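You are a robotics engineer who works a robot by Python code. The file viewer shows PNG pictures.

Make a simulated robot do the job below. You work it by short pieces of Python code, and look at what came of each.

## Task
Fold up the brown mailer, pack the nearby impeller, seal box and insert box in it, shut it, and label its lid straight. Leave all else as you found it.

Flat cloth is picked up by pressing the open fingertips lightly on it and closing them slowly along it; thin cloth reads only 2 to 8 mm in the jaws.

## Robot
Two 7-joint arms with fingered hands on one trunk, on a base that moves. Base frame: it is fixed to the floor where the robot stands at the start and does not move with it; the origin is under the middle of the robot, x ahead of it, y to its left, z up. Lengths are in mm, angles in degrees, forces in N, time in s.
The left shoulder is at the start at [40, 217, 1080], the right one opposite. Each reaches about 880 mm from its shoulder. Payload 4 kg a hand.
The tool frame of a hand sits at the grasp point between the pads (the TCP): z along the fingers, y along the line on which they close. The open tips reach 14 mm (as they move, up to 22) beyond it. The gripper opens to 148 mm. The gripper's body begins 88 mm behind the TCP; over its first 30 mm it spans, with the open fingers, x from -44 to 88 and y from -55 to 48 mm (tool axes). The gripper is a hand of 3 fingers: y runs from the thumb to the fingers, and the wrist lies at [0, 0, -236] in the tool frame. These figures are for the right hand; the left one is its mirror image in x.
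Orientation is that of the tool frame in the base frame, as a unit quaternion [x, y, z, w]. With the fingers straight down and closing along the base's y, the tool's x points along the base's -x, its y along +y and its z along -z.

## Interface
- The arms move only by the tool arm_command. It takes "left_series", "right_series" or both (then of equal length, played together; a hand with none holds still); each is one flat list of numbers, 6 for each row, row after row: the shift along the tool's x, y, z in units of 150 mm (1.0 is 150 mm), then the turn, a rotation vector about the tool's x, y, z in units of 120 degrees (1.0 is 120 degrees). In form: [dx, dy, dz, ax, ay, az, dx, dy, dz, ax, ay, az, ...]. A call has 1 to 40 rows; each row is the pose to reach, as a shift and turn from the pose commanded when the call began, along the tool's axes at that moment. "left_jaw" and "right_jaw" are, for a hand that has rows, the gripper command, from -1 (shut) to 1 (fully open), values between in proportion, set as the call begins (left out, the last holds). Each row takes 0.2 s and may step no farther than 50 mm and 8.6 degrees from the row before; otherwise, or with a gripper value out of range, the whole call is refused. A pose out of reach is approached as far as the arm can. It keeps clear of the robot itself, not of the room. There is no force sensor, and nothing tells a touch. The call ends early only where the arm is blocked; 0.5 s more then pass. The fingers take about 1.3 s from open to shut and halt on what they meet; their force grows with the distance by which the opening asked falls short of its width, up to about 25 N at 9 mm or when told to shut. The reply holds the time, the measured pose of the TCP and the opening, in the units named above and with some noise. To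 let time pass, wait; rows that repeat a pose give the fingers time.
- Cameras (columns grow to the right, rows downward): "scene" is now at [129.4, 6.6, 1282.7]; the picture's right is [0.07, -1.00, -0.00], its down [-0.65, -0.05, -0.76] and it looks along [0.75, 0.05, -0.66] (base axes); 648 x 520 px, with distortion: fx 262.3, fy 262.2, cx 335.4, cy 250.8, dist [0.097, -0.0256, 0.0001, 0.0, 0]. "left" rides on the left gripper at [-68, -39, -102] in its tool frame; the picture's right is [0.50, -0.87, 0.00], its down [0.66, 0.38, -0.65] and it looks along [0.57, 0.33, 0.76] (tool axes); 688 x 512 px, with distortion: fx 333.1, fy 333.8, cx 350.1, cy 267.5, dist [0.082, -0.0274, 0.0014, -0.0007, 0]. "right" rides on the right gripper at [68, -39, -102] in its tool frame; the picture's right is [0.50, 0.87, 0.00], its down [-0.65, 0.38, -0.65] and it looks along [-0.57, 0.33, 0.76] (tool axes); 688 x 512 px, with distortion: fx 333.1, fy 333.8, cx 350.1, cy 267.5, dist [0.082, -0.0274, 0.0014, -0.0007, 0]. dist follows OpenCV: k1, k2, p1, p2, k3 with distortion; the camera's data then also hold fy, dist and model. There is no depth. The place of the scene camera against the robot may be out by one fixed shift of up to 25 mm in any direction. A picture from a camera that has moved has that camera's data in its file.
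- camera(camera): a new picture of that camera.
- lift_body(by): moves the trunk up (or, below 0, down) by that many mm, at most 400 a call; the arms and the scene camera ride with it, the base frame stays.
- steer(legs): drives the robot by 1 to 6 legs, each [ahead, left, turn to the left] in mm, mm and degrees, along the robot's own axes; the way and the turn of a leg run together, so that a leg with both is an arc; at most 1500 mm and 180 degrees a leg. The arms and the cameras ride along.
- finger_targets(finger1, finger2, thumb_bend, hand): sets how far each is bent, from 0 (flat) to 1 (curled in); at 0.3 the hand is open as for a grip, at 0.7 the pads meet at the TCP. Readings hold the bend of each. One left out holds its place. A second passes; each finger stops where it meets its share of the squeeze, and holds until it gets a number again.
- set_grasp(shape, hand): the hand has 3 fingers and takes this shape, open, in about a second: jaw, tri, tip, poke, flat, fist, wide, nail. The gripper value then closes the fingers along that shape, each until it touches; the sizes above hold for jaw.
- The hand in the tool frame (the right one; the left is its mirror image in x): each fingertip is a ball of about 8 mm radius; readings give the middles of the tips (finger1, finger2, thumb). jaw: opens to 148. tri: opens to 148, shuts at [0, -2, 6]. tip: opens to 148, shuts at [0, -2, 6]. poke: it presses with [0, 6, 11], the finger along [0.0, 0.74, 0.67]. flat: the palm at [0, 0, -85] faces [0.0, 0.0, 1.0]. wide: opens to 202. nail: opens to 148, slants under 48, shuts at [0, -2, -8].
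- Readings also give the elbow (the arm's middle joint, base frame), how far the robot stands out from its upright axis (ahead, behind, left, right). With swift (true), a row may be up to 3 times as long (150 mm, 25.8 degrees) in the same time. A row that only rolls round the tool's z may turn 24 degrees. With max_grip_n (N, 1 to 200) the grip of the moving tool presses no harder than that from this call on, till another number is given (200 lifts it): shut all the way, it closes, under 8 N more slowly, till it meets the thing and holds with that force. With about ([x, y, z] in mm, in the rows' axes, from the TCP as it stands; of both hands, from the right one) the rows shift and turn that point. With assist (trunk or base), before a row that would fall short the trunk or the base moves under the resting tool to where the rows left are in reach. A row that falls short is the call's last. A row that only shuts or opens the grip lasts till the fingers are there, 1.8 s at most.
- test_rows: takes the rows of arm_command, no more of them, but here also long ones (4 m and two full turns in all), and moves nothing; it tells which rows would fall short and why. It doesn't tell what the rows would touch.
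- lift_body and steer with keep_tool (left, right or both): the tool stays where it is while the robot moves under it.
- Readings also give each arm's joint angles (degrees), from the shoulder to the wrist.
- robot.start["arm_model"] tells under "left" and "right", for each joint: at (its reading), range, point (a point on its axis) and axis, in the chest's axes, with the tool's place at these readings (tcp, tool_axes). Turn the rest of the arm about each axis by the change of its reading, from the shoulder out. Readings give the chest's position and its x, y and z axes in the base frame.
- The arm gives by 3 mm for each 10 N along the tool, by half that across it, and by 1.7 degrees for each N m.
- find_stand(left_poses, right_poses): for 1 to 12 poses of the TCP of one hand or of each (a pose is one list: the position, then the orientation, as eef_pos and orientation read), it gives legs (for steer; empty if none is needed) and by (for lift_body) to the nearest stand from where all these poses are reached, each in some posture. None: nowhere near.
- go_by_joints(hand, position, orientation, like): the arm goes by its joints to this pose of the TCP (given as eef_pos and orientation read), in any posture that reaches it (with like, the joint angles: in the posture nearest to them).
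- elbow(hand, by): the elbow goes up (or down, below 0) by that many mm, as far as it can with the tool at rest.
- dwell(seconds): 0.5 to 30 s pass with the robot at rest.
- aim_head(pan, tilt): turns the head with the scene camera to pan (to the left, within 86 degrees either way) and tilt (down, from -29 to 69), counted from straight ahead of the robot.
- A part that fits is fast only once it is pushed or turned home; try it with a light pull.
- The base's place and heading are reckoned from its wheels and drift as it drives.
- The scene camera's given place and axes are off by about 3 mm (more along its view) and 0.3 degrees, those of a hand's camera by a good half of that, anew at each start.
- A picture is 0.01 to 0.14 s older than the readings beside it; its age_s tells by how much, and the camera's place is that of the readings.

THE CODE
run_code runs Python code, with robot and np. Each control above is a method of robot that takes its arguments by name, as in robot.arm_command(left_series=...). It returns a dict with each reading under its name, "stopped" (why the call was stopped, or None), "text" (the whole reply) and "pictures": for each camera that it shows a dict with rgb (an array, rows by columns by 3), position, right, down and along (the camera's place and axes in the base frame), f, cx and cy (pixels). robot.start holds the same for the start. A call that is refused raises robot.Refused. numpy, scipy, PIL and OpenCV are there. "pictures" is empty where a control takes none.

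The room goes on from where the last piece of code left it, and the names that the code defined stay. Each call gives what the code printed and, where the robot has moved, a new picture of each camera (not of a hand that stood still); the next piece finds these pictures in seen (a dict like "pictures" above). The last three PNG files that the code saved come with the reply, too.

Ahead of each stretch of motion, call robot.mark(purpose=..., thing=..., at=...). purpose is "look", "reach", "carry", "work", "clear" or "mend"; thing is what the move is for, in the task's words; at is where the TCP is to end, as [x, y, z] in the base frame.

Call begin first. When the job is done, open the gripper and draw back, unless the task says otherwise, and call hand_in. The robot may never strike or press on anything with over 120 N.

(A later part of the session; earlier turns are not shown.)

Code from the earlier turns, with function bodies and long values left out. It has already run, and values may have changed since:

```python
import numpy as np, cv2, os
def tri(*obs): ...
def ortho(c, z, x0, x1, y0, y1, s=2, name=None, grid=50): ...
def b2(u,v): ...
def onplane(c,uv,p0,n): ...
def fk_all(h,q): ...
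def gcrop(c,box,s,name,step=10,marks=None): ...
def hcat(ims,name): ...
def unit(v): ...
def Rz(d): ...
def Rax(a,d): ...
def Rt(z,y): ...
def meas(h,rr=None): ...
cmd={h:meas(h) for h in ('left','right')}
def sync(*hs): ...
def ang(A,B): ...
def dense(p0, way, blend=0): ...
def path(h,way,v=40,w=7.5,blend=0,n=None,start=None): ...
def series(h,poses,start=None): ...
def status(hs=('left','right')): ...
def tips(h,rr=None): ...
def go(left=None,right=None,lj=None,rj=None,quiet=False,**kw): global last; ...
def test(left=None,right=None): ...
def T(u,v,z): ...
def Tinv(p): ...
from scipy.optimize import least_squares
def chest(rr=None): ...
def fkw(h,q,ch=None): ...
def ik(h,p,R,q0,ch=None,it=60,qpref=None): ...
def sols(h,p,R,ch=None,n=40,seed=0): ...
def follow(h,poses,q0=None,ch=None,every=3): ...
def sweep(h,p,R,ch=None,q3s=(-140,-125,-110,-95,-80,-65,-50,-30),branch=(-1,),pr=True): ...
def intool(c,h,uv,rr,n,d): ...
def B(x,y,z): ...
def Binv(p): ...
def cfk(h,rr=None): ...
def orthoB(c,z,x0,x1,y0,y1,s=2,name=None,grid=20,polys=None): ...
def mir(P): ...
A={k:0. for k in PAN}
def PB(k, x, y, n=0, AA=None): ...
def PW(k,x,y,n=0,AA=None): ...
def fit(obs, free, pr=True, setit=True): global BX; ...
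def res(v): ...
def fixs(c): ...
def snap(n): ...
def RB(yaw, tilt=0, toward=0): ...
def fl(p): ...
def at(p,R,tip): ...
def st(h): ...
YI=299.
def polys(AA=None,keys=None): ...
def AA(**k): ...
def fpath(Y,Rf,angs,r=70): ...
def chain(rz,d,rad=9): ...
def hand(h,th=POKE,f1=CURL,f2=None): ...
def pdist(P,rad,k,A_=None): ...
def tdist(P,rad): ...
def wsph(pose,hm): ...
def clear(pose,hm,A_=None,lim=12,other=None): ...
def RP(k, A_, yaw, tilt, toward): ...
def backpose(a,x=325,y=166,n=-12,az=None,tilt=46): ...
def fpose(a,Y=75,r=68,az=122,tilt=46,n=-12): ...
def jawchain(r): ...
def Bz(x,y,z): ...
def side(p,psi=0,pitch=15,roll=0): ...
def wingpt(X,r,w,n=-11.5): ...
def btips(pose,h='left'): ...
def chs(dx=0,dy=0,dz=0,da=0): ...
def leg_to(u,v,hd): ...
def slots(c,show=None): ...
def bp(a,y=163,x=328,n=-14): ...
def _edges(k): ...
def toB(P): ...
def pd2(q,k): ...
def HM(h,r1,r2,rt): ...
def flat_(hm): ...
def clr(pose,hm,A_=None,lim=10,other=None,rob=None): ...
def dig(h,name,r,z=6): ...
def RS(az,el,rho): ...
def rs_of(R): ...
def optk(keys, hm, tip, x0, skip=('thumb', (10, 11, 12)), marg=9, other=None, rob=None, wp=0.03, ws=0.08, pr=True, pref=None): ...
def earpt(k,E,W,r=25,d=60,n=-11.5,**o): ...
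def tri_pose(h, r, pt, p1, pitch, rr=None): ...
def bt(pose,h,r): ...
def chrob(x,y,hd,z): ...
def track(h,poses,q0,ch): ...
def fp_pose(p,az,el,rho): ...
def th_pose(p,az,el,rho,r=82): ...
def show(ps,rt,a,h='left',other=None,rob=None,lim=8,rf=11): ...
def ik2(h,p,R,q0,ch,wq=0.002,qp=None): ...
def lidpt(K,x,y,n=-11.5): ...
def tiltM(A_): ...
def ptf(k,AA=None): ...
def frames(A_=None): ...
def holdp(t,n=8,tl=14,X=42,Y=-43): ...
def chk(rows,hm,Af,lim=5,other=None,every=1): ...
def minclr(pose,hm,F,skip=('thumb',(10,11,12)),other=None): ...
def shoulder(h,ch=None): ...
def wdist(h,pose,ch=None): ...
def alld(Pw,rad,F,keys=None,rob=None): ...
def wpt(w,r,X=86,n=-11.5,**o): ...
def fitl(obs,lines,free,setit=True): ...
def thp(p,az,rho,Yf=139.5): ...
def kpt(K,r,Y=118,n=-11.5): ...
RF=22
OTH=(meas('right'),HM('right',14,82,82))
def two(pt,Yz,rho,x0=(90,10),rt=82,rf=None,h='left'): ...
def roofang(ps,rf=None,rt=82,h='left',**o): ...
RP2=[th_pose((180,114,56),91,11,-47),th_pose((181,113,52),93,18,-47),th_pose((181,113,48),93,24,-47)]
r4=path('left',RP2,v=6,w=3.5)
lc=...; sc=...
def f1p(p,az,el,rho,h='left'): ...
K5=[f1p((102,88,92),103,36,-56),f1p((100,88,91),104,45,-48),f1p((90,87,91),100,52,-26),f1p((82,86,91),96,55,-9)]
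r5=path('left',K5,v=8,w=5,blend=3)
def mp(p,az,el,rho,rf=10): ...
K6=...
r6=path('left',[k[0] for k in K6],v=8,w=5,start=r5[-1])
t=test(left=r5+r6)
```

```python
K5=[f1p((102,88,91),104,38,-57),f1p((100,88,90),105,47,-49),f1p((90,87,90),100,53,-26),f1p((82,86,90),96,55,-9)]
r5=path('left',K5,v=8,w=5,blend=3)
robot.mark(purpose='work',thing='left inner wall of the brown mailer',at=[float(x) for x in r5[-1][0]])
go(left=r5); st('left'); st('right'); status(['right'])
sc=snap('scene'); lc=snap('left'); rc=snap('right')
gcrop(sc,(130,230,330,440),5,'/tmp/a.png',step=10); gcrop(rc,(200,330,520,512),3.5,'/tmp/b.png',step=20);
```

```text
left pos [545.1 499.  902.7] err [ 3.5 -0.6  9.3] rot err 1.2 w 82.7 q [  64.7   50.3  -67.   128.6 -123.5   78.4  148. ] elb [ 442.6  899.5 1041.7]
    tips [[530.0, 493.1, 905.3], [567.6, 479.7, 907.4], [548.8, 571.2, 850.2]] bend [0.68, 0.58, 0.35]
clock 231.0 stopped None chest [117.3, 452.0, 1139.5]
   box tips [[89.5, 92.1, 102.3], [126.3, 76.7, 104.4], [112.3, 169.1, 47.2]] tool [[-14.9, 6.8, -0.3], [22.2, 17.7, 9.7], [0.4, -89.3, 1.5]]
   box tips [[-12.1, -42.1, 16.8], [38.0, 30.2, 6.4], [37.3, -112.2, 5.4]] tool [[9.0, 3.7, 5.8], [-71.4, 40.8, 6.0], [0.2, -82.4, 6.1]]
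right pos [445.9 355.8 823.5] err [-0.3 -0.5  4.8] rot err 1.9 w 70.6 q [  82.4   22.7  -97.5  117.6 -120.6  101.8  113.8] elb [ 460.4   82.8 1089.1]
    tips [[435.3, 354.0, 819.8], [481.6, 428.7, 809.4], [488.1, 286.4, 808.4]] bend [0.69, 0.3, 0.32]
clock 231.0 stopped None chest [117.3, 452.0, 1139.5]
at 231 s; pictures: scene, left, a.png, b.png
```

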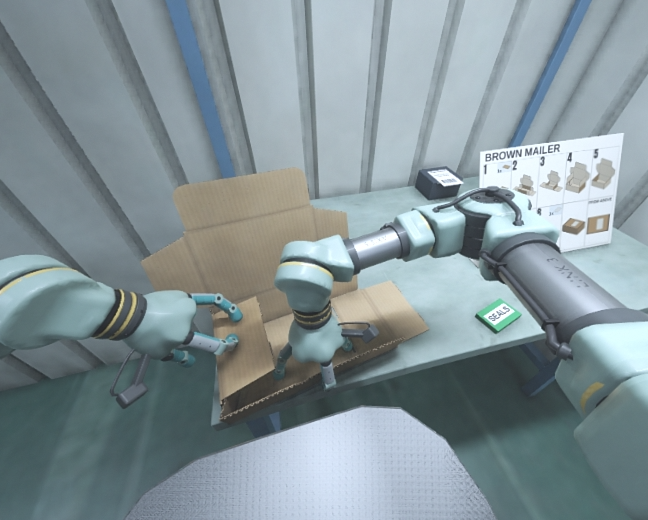

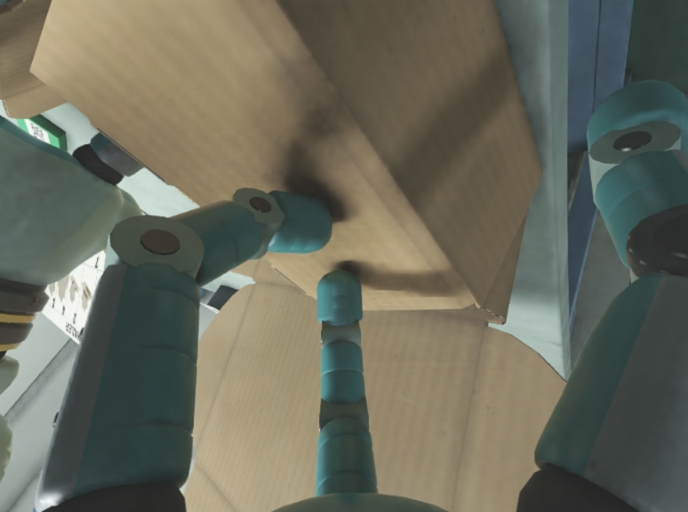

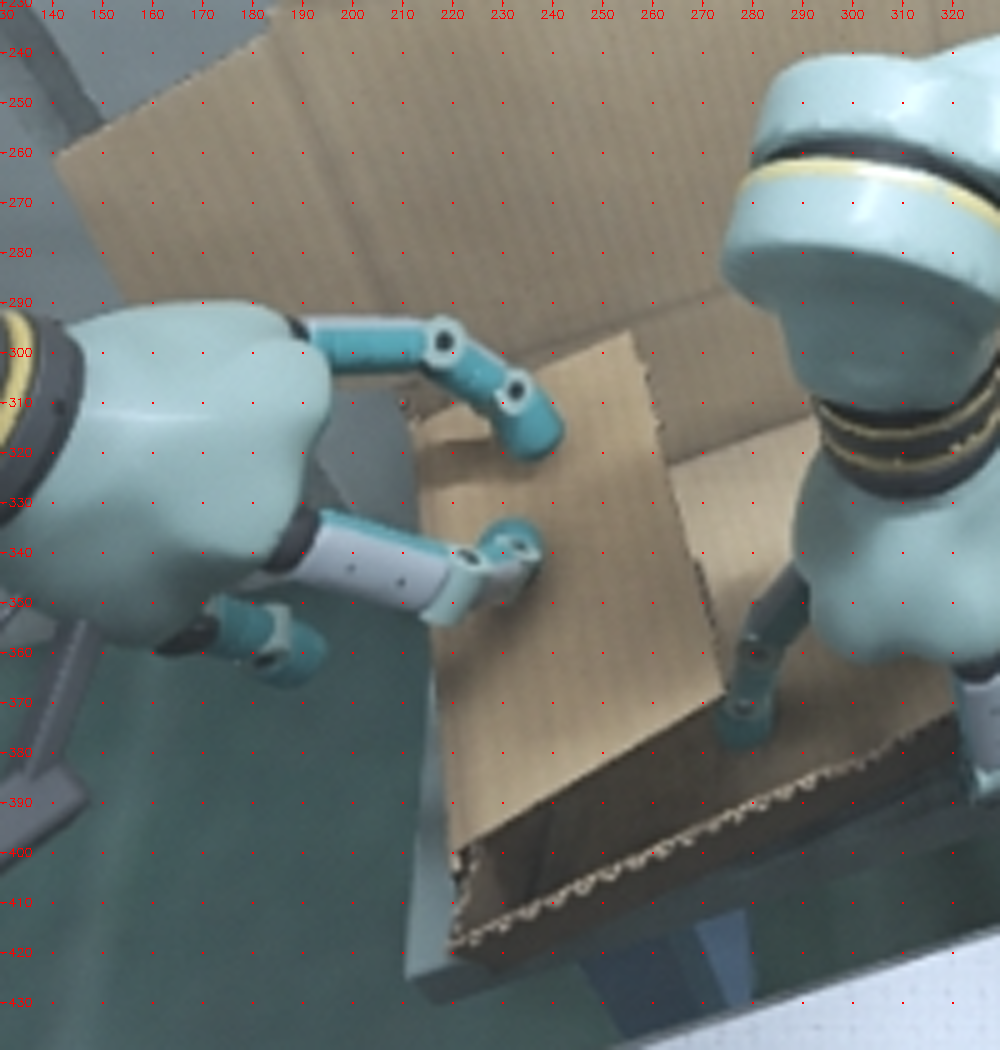

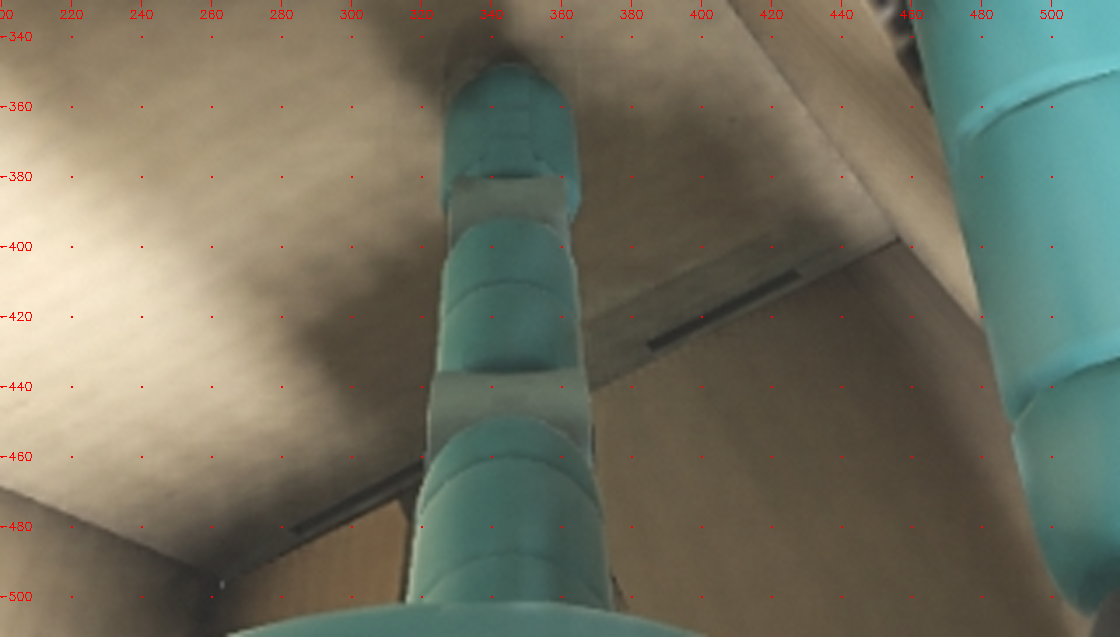

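```python
r6=path('left',[f1p((84,98,92),96,57,-9)],v=3,w=5)
go(left=r6); st('left'); st('right'); status(['right'])
sc=snap('scene'); lc=snap('left'); rc=snap('right')
gcrop(sc,(130,230,330,440),5,'/tmp/a.png',step=10); gcrop(rc,(200,330,520,512),3.5,'/tmp/b.png',step=20);
```

```text
left pos [543.4 509.7 902.1] err [ 0.4 -2.   6.4] rot err 0.9 w 84.7 q [  65.9   51.1  -67.6  128.4 -122.6   80.6  146.7] elb [ 442.7  900.6 1049.6]
    tips [[525.8, 501.3, 904.2], [563.7, 489.5, 907.0], [546.7, 583.7, 852.2]] bend [0.66, 0.59, 0.35]
clock 232.4 stopped None chest [117.0, 451.5, 1139.4]
   box tips [[85.8, 100.5, 101.2], [123.0, 86.7, 104.0], [110.7, 181.7, 49.2]] tool [[-17.5, 8.7, 1.1], [20.1, 19.0, 8.9], [0.4, -89.3, 1.5]]
   box tips [[-12.1, -42.1, 16.8], [38.1, 30.1, 6.4], [37.1, -112.4, 5.5]] tool [[9.0, 3.7, 5.8], [-71.4, 40.8, 6.0], [0.2, -82.4, 6.1]]
right pos [445.9 355.7 823.5] err [-0.3 -0.6  4.8] rot err 1.9 w 70.5 q [  82.4   22.6  -97.5  117.5 -120.6  101.9  113.7] elb [ 460.4   82.8 1089.1]
    tips [[435.3, 353.9, 819.8], [481.8, 428.6, 809.4], [488.0, 286.2, 808.5]] bend [0.69, 0.3, 0.32]
clock 232.4 stopped None chest [117.0, 451.5, 1139.4]
at 232 s; pictures: scene, left, a.png, b.png
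```

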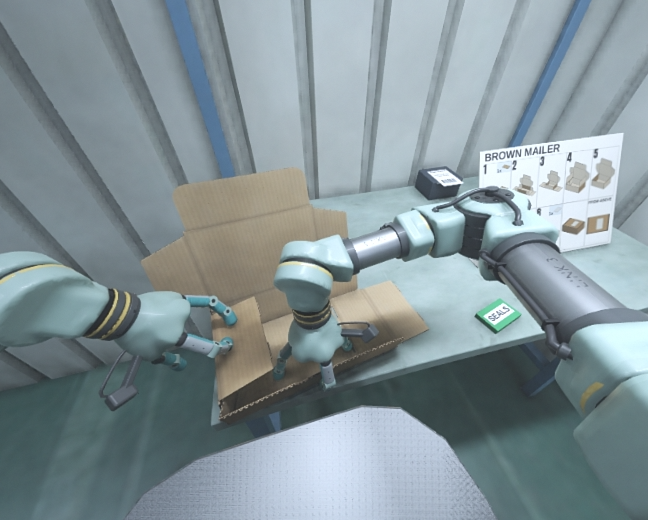

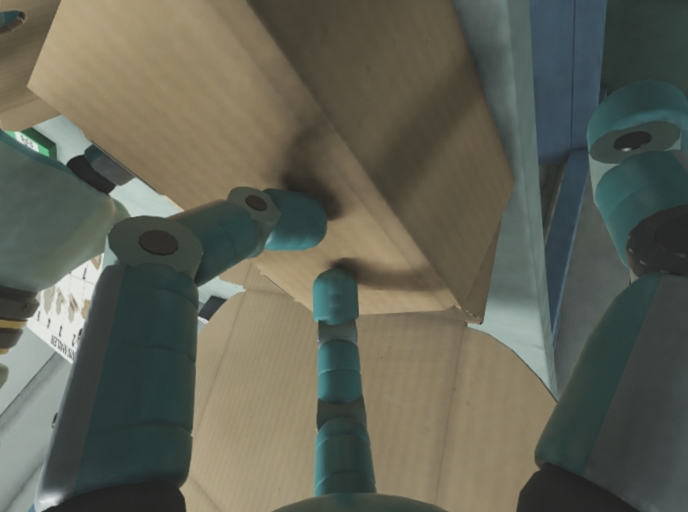

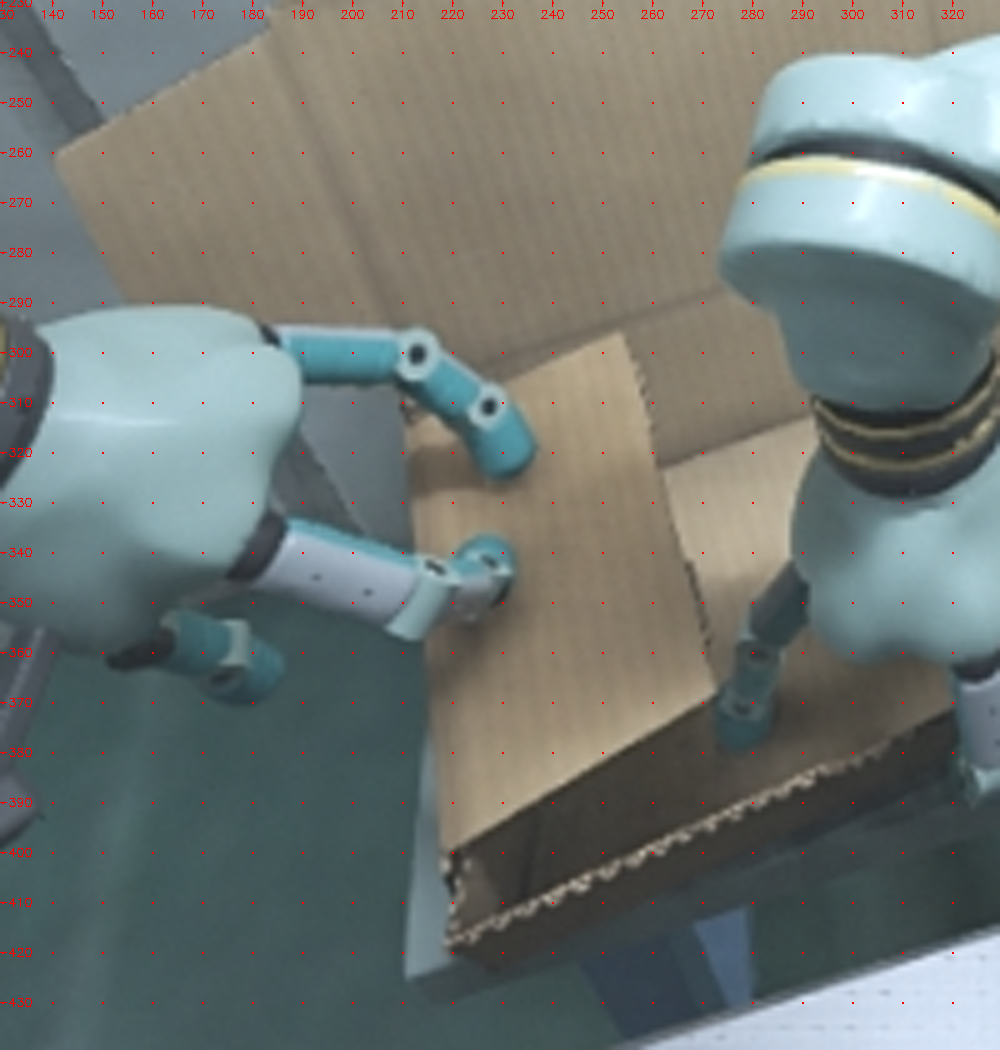

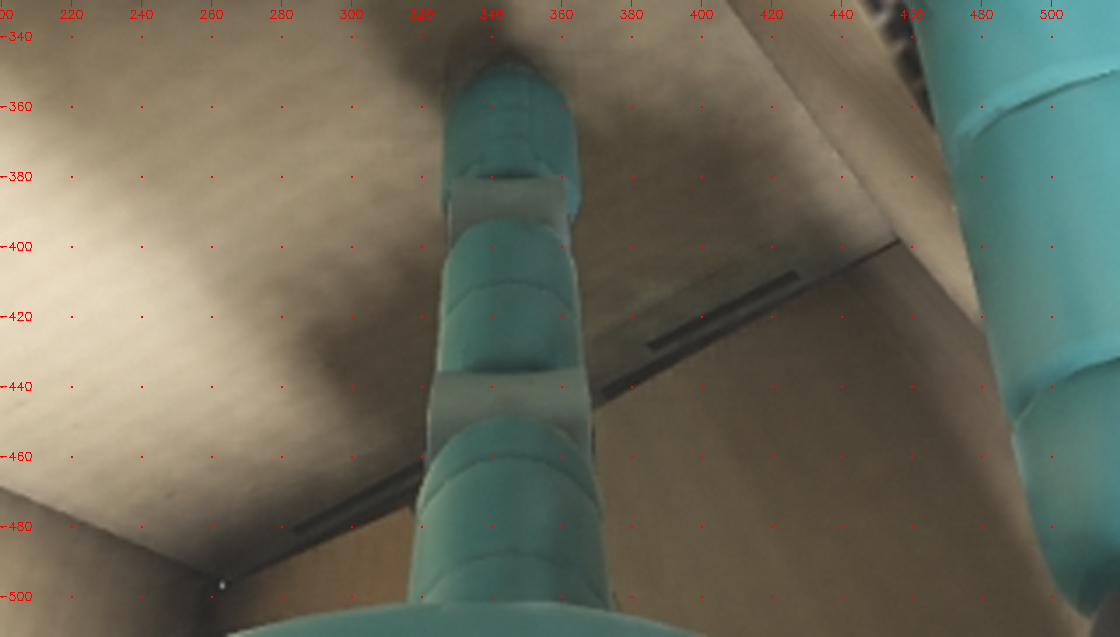

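```python
A.update(OL=94.,RL=20.,IL=58.,K=75.,F=75.,FL=104.,KL=102.)
fitl([(sc,(272,367),'IL',5,YI,-3),(sc,(253.5,296),'IL',166.5,YI,-3),(sc,(140.5,259.5),'DL',388,193.3),(lc,(28,88),'IL',5,YI,-3),(lc,(458,307),'OL',172.5,211,-3),(lc,(515,183),'OL',171.5,128.2,-3),(lc,(482,324),'KL',253.5,124.7,-3)],[],['K','OL','RL','IL'])
gcrop(lc,(0,0,688,512),1.8,'/tmp/c.png',step=20,marks=polys(keys=['KL','OL','RL','IL']));
gcrop(lc,(420,270,520,350),10,'/tmp/b.png',step=10);
gcrop(sc,(205,385,245,430),20,'/tmp/a.png',step=10);
TT=np.array([0,-89.3,1.5]); T1=np.array([-19,11,6.])
def two(pt,Yz,el,x0=(95,-50)):
    mk=lambda x:at(Bz(*pt),RS(x[0],el,x[1]),TT)
    s=least_squares(lambda x:toB(mk(x)[0]+mk(x)[1]@T1)[1:]-Yz,x0); return mk(s.x)
def sh2(ps,a):
    print(np.round(rs_of(ps[1])),'f1',np.round(toB(ps[0]+ps[1]@T1)),'th',np.round(toB(ps[0]+ps[1]@TT)),clr(ps,HM('left',22,26,82),a,lim=6,other=OTH))
for pt,Yz,el in [((170,160,50),(100,99),50),((200,145,52),(100,100),40),((200,119,50),(100,101),30),((176,119,50),(100,101),30),((176,119,42),(98,90),35)]:
    sh2(two(pt,Yz,el),AA(K=80,OL=91,RL=40,IL=45))
```

```text
o [445.3 396.6   0. ] T [  12.8 -150.9] a 2.9 {'K': 75, 'OL': 99, 'RL': -22, 'IL': 94} res [0.8 4.  2.7 3.2 1.  4.1 4.8] []
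[ 85.  50. -26.] f1 [103. 100.  99.] th [170. 160.  50.] f112-IL -2
[ 89.  40. -39.] f1 [122. 100. 100.] th [200. 145.  52.] f112-IL -1
[ 79.  30. -42.] f1 [114. 100. 101.] th [200. 119.  50.] thumb10-K 0, thumb10-KL 4, thumb3-DL -1, f112-IL 0, palm5-DL 2
[ 79.  30. -42.] f1 [ 90. 100. 101.] th [176. 119.  50.] thumb11-K 2, thumb10-KL -9, thumb9-OL -9, f112-IL 0
[ 78.  35. -42.] f1 [88. 98. 90.] th [176. 119.  42.] thumb11-K 1, thumb10-KL -9, thumb9-OL -9, f18-RL 1, f111-IL -9
at 232 s; pictures: c.png, b.png, a.png
```

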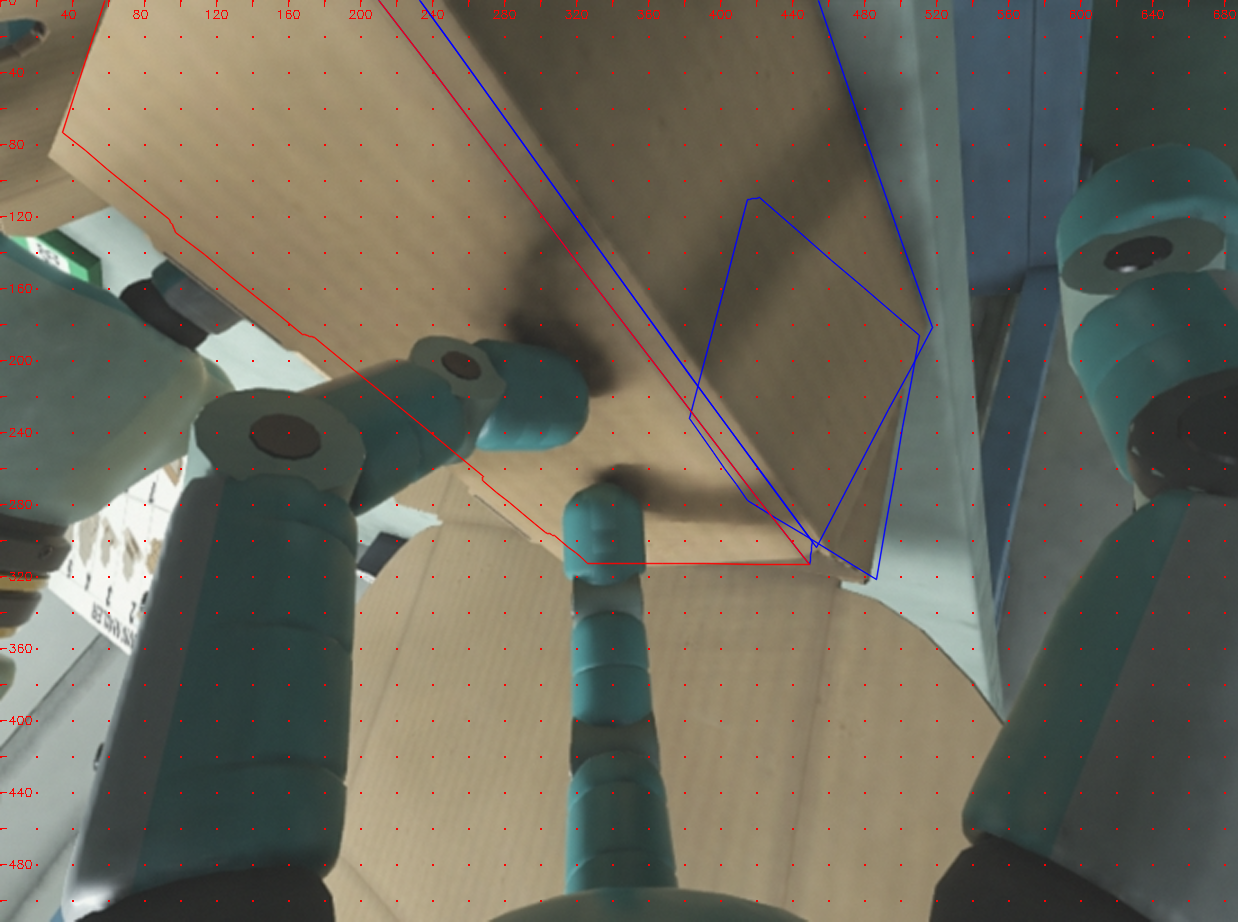

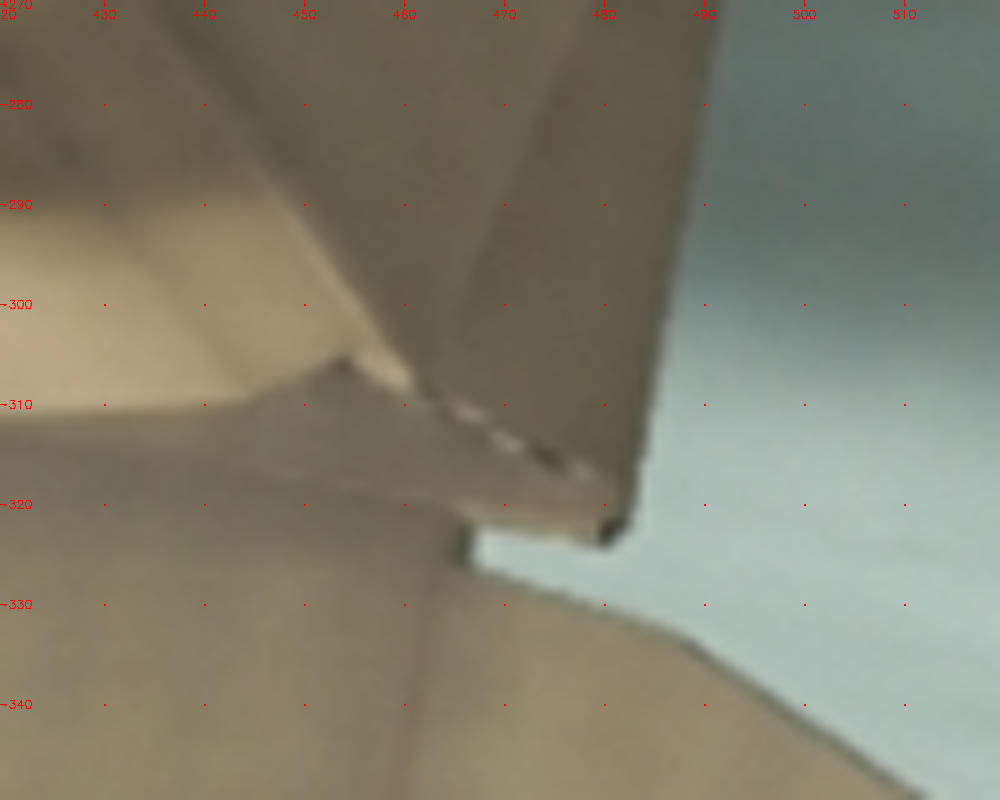

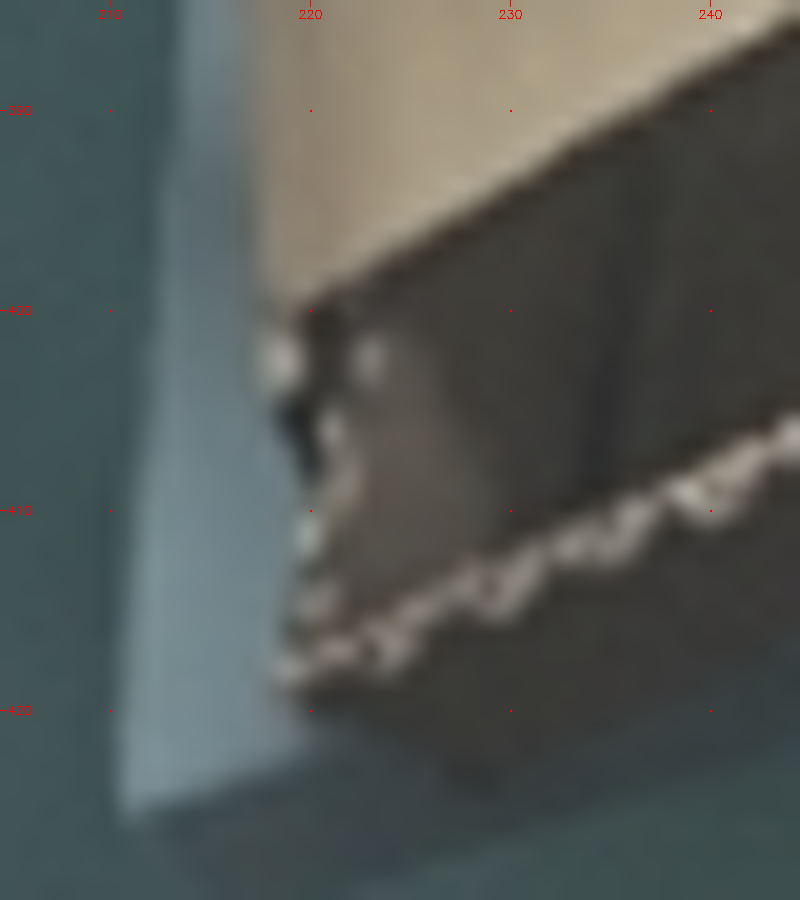

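```python
A.update(OL=95.,RL=30.,IL=48.,K=75.)
KA=[two((150,168,48),(99,96),52),two((200,146,47),(98,96),38),two((204,119,46),(97,97),25),two((188,118,48),(98,100),25),two((174,118,48),(99,100),25)]
for ps,K in zip(KA,(75,75,75,78,86)): sh2(ps,AA(K=K,OL=93))
r7=path('left',KA[:3],v=9,w=5,blend=4); r7+=path('left',KA[3:],v=5,start=r7[-1])
t=test(left=r7); print(len(r7))
if 'every row' in t['text']:
    robot.mark(purpose='mend',thing='back wall of the brown mailer',at=[float(x) for x in r7[-1][0]])
    go(left=r7); st('left'); st('right')
    sc=snap('scene'); lc=snap('left'); rc=snap('right')
    gcrop(sc,(130,230,330,440),5,'/tmp/a.png',step=10); gcrop(rc,(200,330,520,512),3.5,'/tmp/b.png',step=20);
```

```text
[ 90.  52. -24.] f1 [92. 99. 96.] th [150. 168.  48.] f112-IL -7, f212-IL 2
[ 93.  38. -39.] f1 [124.  98.  96.] th [200. 146.  47.] f112-IL -7
[ 85.  25. -44.] f1 [118.  97.  97.] th [204. 119.  46.] thumb10-K -1, thumb9-KL 2, f18-RL 4, f112-IL -7
[ 84.  25. -44.] f1 [102.  98. 100.] th [188. 118.  48.] thumb11-K -8, thumb9-KL -8, thumb9-OL 1, f112-IL -3
[ 83.  25. -44.] f1 [ 88.  99. 100.] th [174. 118.  48.] thumb11-K -2, thumb10-KL -9, thumb9-OL -8, f112-IL -3
every row is in reach
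left fingertips at the last pose, as now bent (base frame): [[530.0, 504.0, 903.0], [549.0, 481.0, 929.0], [612.0, 524.0, 850.0]]
19
left pos [553.7 503.5 911.8] err [3.9 1.8 1.6] rot err 1.2 w 82.5 q [ 46.9  56.3 -56.  114.3 -79.1  55.1  66.3] elb [ 388.7  930.9 1001.1]
    tips [[536.9, 505.5, 899.9], [556.5, 487.5, 925.8], [619.5, 528.5, 853.9]] bend [0.65, 0.63, 0.35]
clock 236.5 stopped None chest [119.7, 453.4, 1139.1]
   box tips [[97.1, 104.1, 96.9], [115.7, 85.1, 122.8], [180.7, 122.8, 50.9]] tool [[-19.9, 3.9, 4.1], [16.3, 11.2, 8.4], [0.1, -91.1, -1.2]]
   box tips [[-13.1, -41.0, 17.5], [36.1, 31.7, 6.3], [36.5, -111.0, 5.9]] tool [[9.0, 3.7, 5.8], [-71.2, 41.2, 6.9], [0.2, -82.4, 6.1]]
at 236 s; pictures: scene, left, a.png, b.png
```

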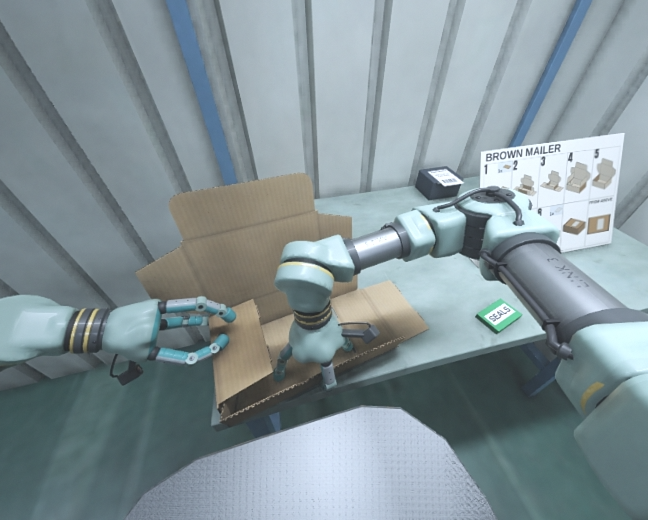

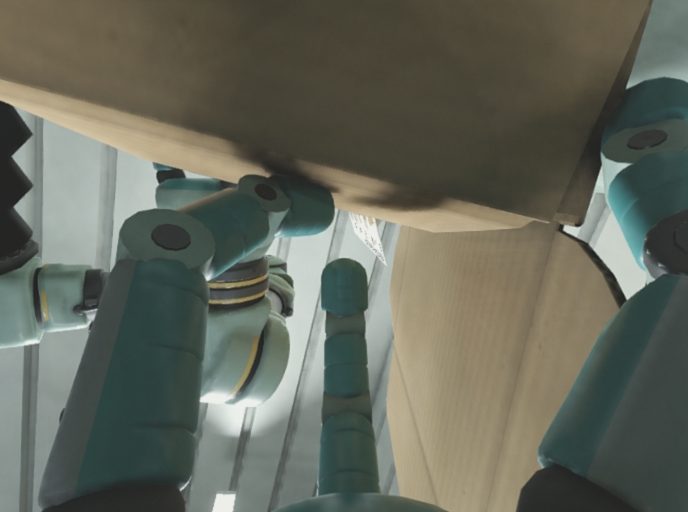

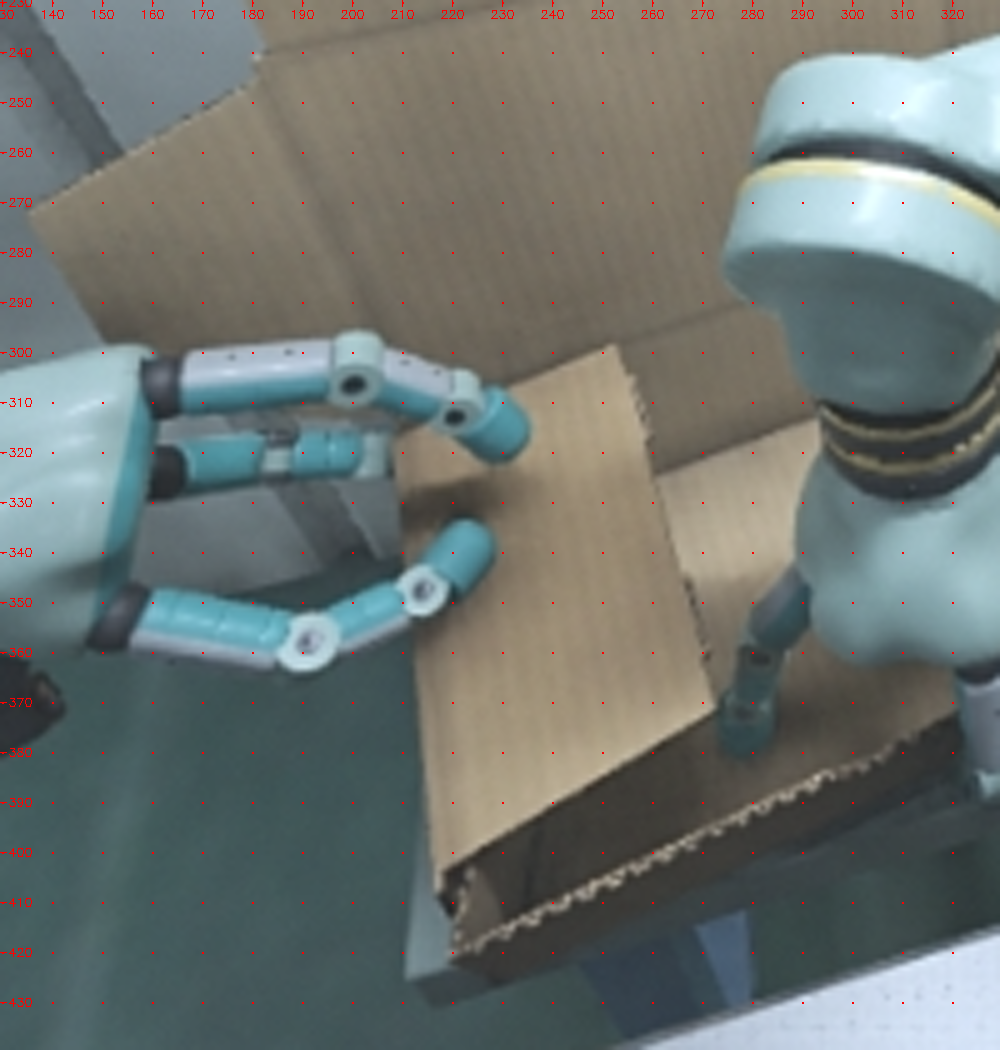

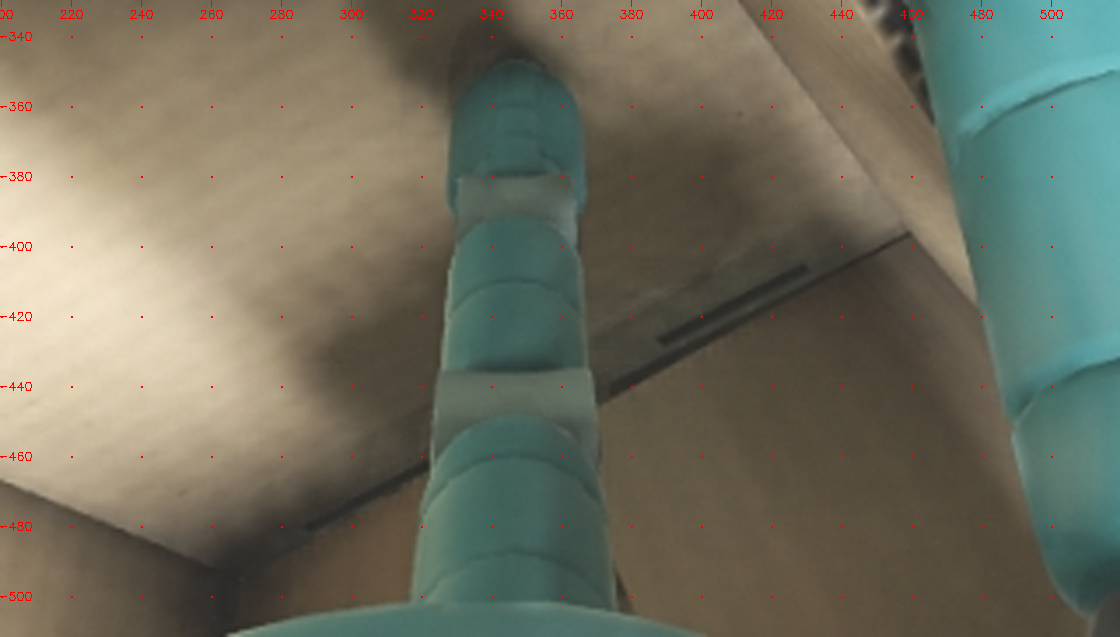

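```python
last=robot.finger_targets(finger1=0.80,hand='right'); st('right'); print(last['right_bend'])
last=robot.dwell(seconds=1.5); st('right'); st('left'); status()
sc=snap('scene'); lc=snap('left'); rc=snap('right')
gcrop(sc,(130,230,330,440),5,'/tmp/a.png',step=10); gcrop(rc,(100,0,688,512),2,'/tmp/b.png',step=20);
```

```text
box tips [[-10.2, -41.0, 17.4], [36.0, 31.6, 6.1], [36.5, -111.1, 5.9]] tool [[6.5, 2.4, 5.1], [-71.2, 41.2, 6.9], [0.2, -82.4, 6.1]]
[0.71, 0.3, 0.32]
   box tips [[-10.2, -41.0, 17.4], [36.0, 31.6, 6.1], [36.5, -111.1, 5.9]] tool [[6.5, 2.4, 5.1], [-71.2, 41.2, 6.9], [0.2, -82.4, 6.1]]
   box tips [[90.3, 102.1, 97.0], [113.6, 84.3, 124.6], [177.6, 121.4, 52.6]] tool [[-23.6, 6.2, 6.6], [16.3, 11.2, 8.4], [0.5, -90.5, -0.1]]
left pos [551.5 502.7 913.7] err [1.7 1.  3.5] rot err 0.9 w 83.7 q [ 46.9  56.4 -56.2 114.8 -79.4  54.9  67.1] elb [ 387.6  931.9 1000.6]
    tips [[530.3, 503.1, 900.0], [554.4, 486.6, 927.6], [616.5, 526.8, 855.6]] bend [0.61, 0.63, 0.36]
right pos [444.8 356.7 824. ] err [-1.4  0.4  5.3] rot err 1.9 w 69.4 q [  82.4   22.8  -97.5  117.8 -120.6  101.9  113.8] elb [ 458.8   81.5 1089.8]
    tips [[437.1, 355.1, 820.4], [479.7, 430.0, 809.1], [487.4, 287.5, 808.9]] bend [0.71, 0.3, 0.32]
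clock 239.0 stopped None chest [118.8, 452.5, 1138.6]
at 239 s; pictures: scene, a.png, b.png
```

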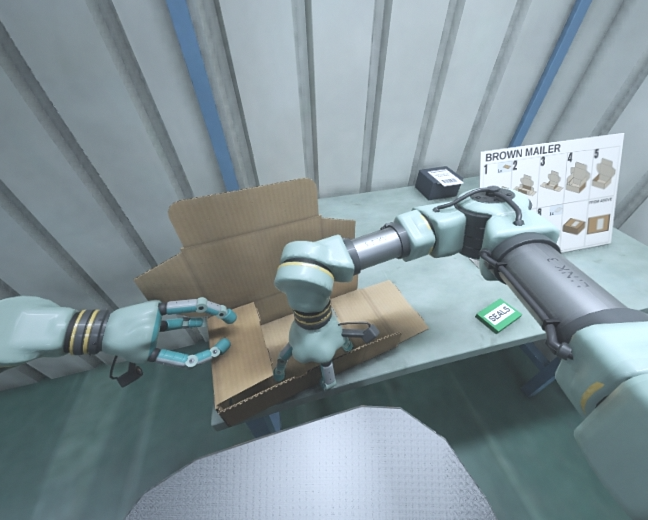

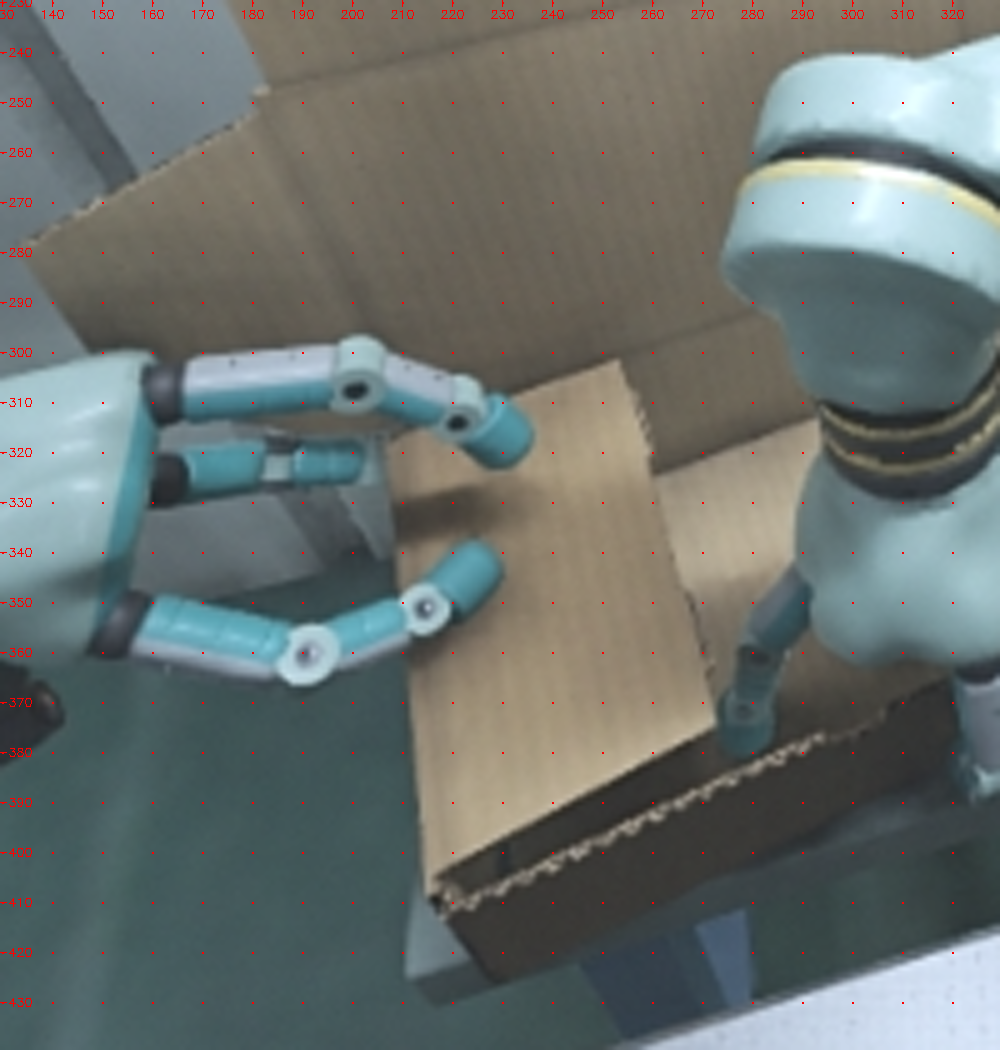

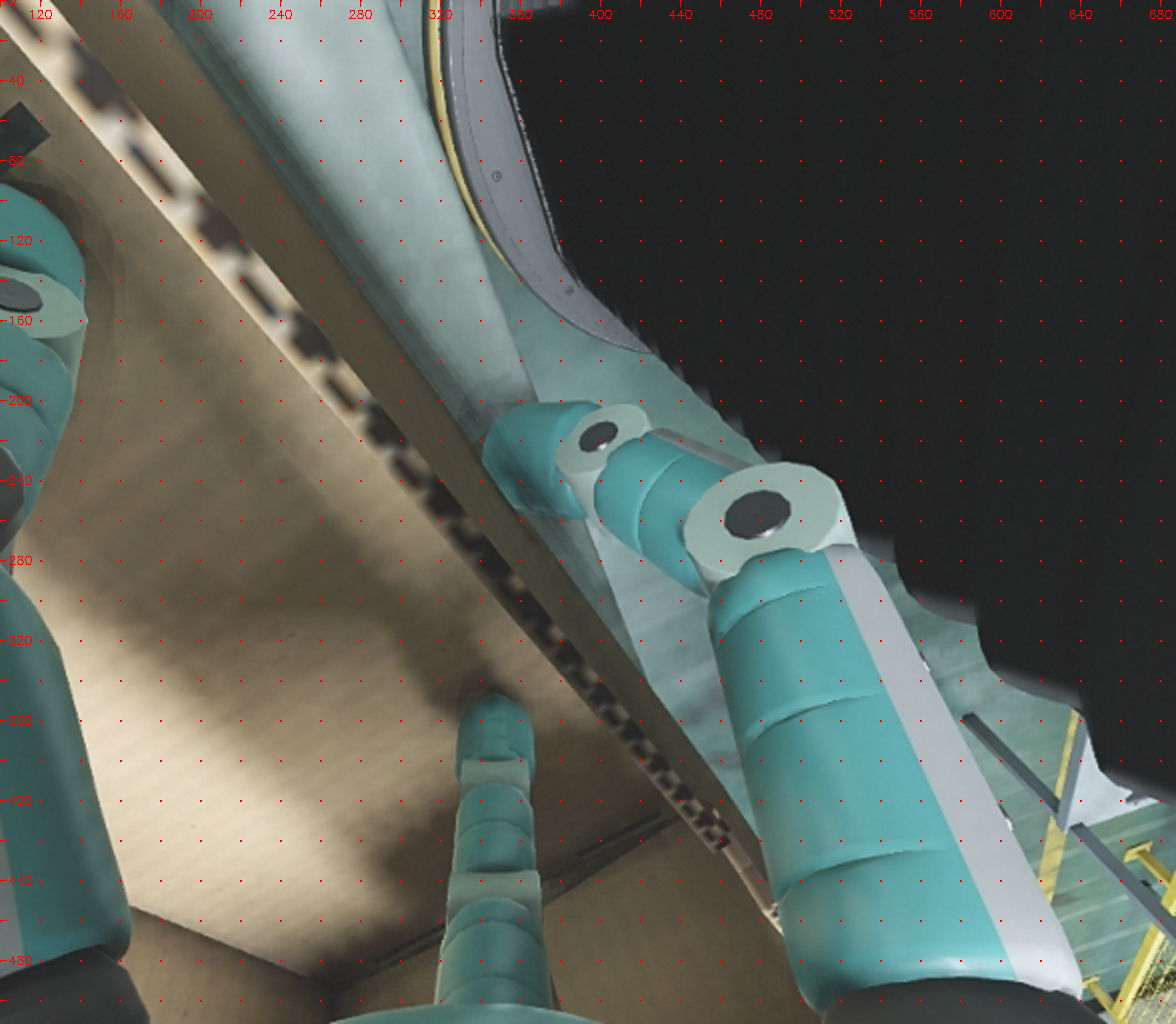

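```python
A.update(K=87.,F=85.,OL=91.,RL=45.,IL=45.,FL=100.,KL=100.)
fitl([(sc,(272.5,374.5),'IL',5,YI,-3),(sc,(253,302),'IL',166.5,YI,-3),(sc,(134.5,278),'DL',388,193.3),(sc,(217.5,411),'F',-83,126,-1.5),(sc,(214.5,406),'OL',0,211,-3),(sc,(229.5,425.5),'base',0,128,-3)],[],['K','F','OL','IL'])
OTH=(meas('right'),HM('right',10,82,82))
sh2(cmd['left'],A); print(clr(meas('left'),HM('left',22,22,82),A,lim=20))
for pt,Yz,el in [((175,119,44),(94,92),30),((175,119,38),(92,86),34),((176,120,33),(91,80),38),((176,120,28),(91,74),42)]:
    ps=two(pt,Yz,el); ph=roofang(ps,OL=90); print(ph,end=' '); sh2(ps,AA(OL=90,RL=ph/2,IL=ph/2))
gcrop(lc,(0,0,688,512),1.6,'/tmp/c.png',step=20,marks=polys(keys=['KL','OL','RL','IL','DL']));
```

```text
o [445.3 396.6   0. ] T [  12.8 -150.9] a 2.9 {'K': 89, 'F': 83, 'OL': 90, 'IL': 52} res [0.7 1.  1.5 1.5 2.4 4.8] []
[ 83.  25. -44.] f1 [ 88.  99. 100.] th [174. 118.  48.] thumb10-K -5, thumb10-KL -8, thumb9-OL -9, f111-IL 3
thumb11-K -7, thumb10-KL -9, thumb9-lid 14, thumb5-DL 9, thumb9-OL -9, thumb7-RL 7, thumb8-IL 15, f18-OL 18, f18-RL 10, f111-IL 7, palm5-DL 6
105.0 [ 85.  30. -45.] f1 [88. 94. 92.] th [175. 119.  44.] thumb11-K -6, thumb10-KL -8, thumb9-OL -9, f17-RL 4, f111-IL 0
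122.0 [ 83.  34. -43.] f1 [89. 92. 86.] th [175. 119.  38.] thumb11-K -6, thumb9-KL -9, thumb9-OL -8, f17-RL 1, f18-IL 0
167.0 [ 81.  38. -41.] f1 [90. 91. 80.] th [176. 120.  33.] thumb10-K -7, thumb9-KL -9, thumb9-OL -8, thumb12-IL -3, f17-RL -0, f18-IL 0, palm5-DL 3
185.0 [ 77.  42. -39.] f1 [89. 91. 74.] th [176. 120.  28.] thumb10-K -8, thumb9-KL -9, thumb2-DL 6, thumb8-OL -9, thumb10-IL -6, f16-OL 4, f17-RL -3, f18-IL -1, palm5-DL -0
at 239 s; pictures: c.png
```

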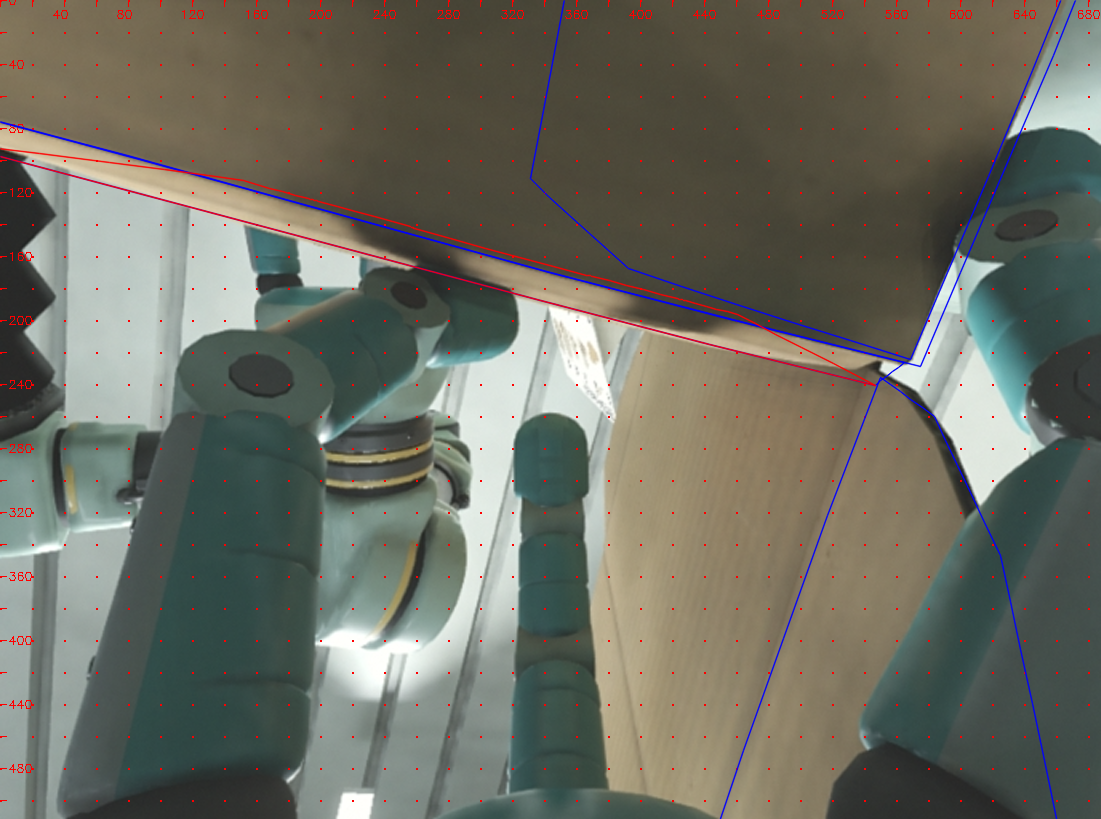

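```python
r8=path('left',[two((176,119,44),(94,92),30),two((177,119,37),(92,84),35)],v=4,w=3)
robot.mark(purpose='work',thing='left inner wall of the brown mailer',at=[float(x) for x in r8[-1][0]])
go(left=r8); st('left'); st('right')
sc=snap('scene'); lc=snap('left'); rc=snap('right')
gcrop(sc,(130,230,330,440),5,'/tmp/a.png',step=10); gcrop(rc,(200,330,520,512),3.5,'/tmp/b.png',step=20);
```

```text
left pos [551.4 493.1 898.3] err [-1.  -0.3  3.9] rot err 0.6 w 82.2 q [ 55.2  53.7 -63.  115.7 -91.9  60.4  78.5] elb [ 411.2  918.6 1014.2]
    tips [[529.6, 497.5, 884.1], [554.2, 474.8, 909.1], [614.5, 525.6, 845.6]] bend [0.61, 0.63, 0.36]
clock 240.6 stopped None chest [117.5, 452.7, 1139.6]
   box tips [[89.4, 96.5, 81.1], [112.7, 72.5, 106.1], [175.6, 120.2, 42.6]] tool [[-25.1, 5.5, 6.1], [16.3, 11.2, 8.4], [-0.2, -88.4, 0.1]]
   box tips [[-10.3, -41.9, 17.3], [36.0, 31.6, 6.3], [36.4, -111.2, 5.8]] tool [[6.8, 1.7, 5.2], [-71.2, 41.2, 6.9], [0.2, -82.4, 6.1]]
at 241 s; pictures: scene, left, a.png, b.png
```

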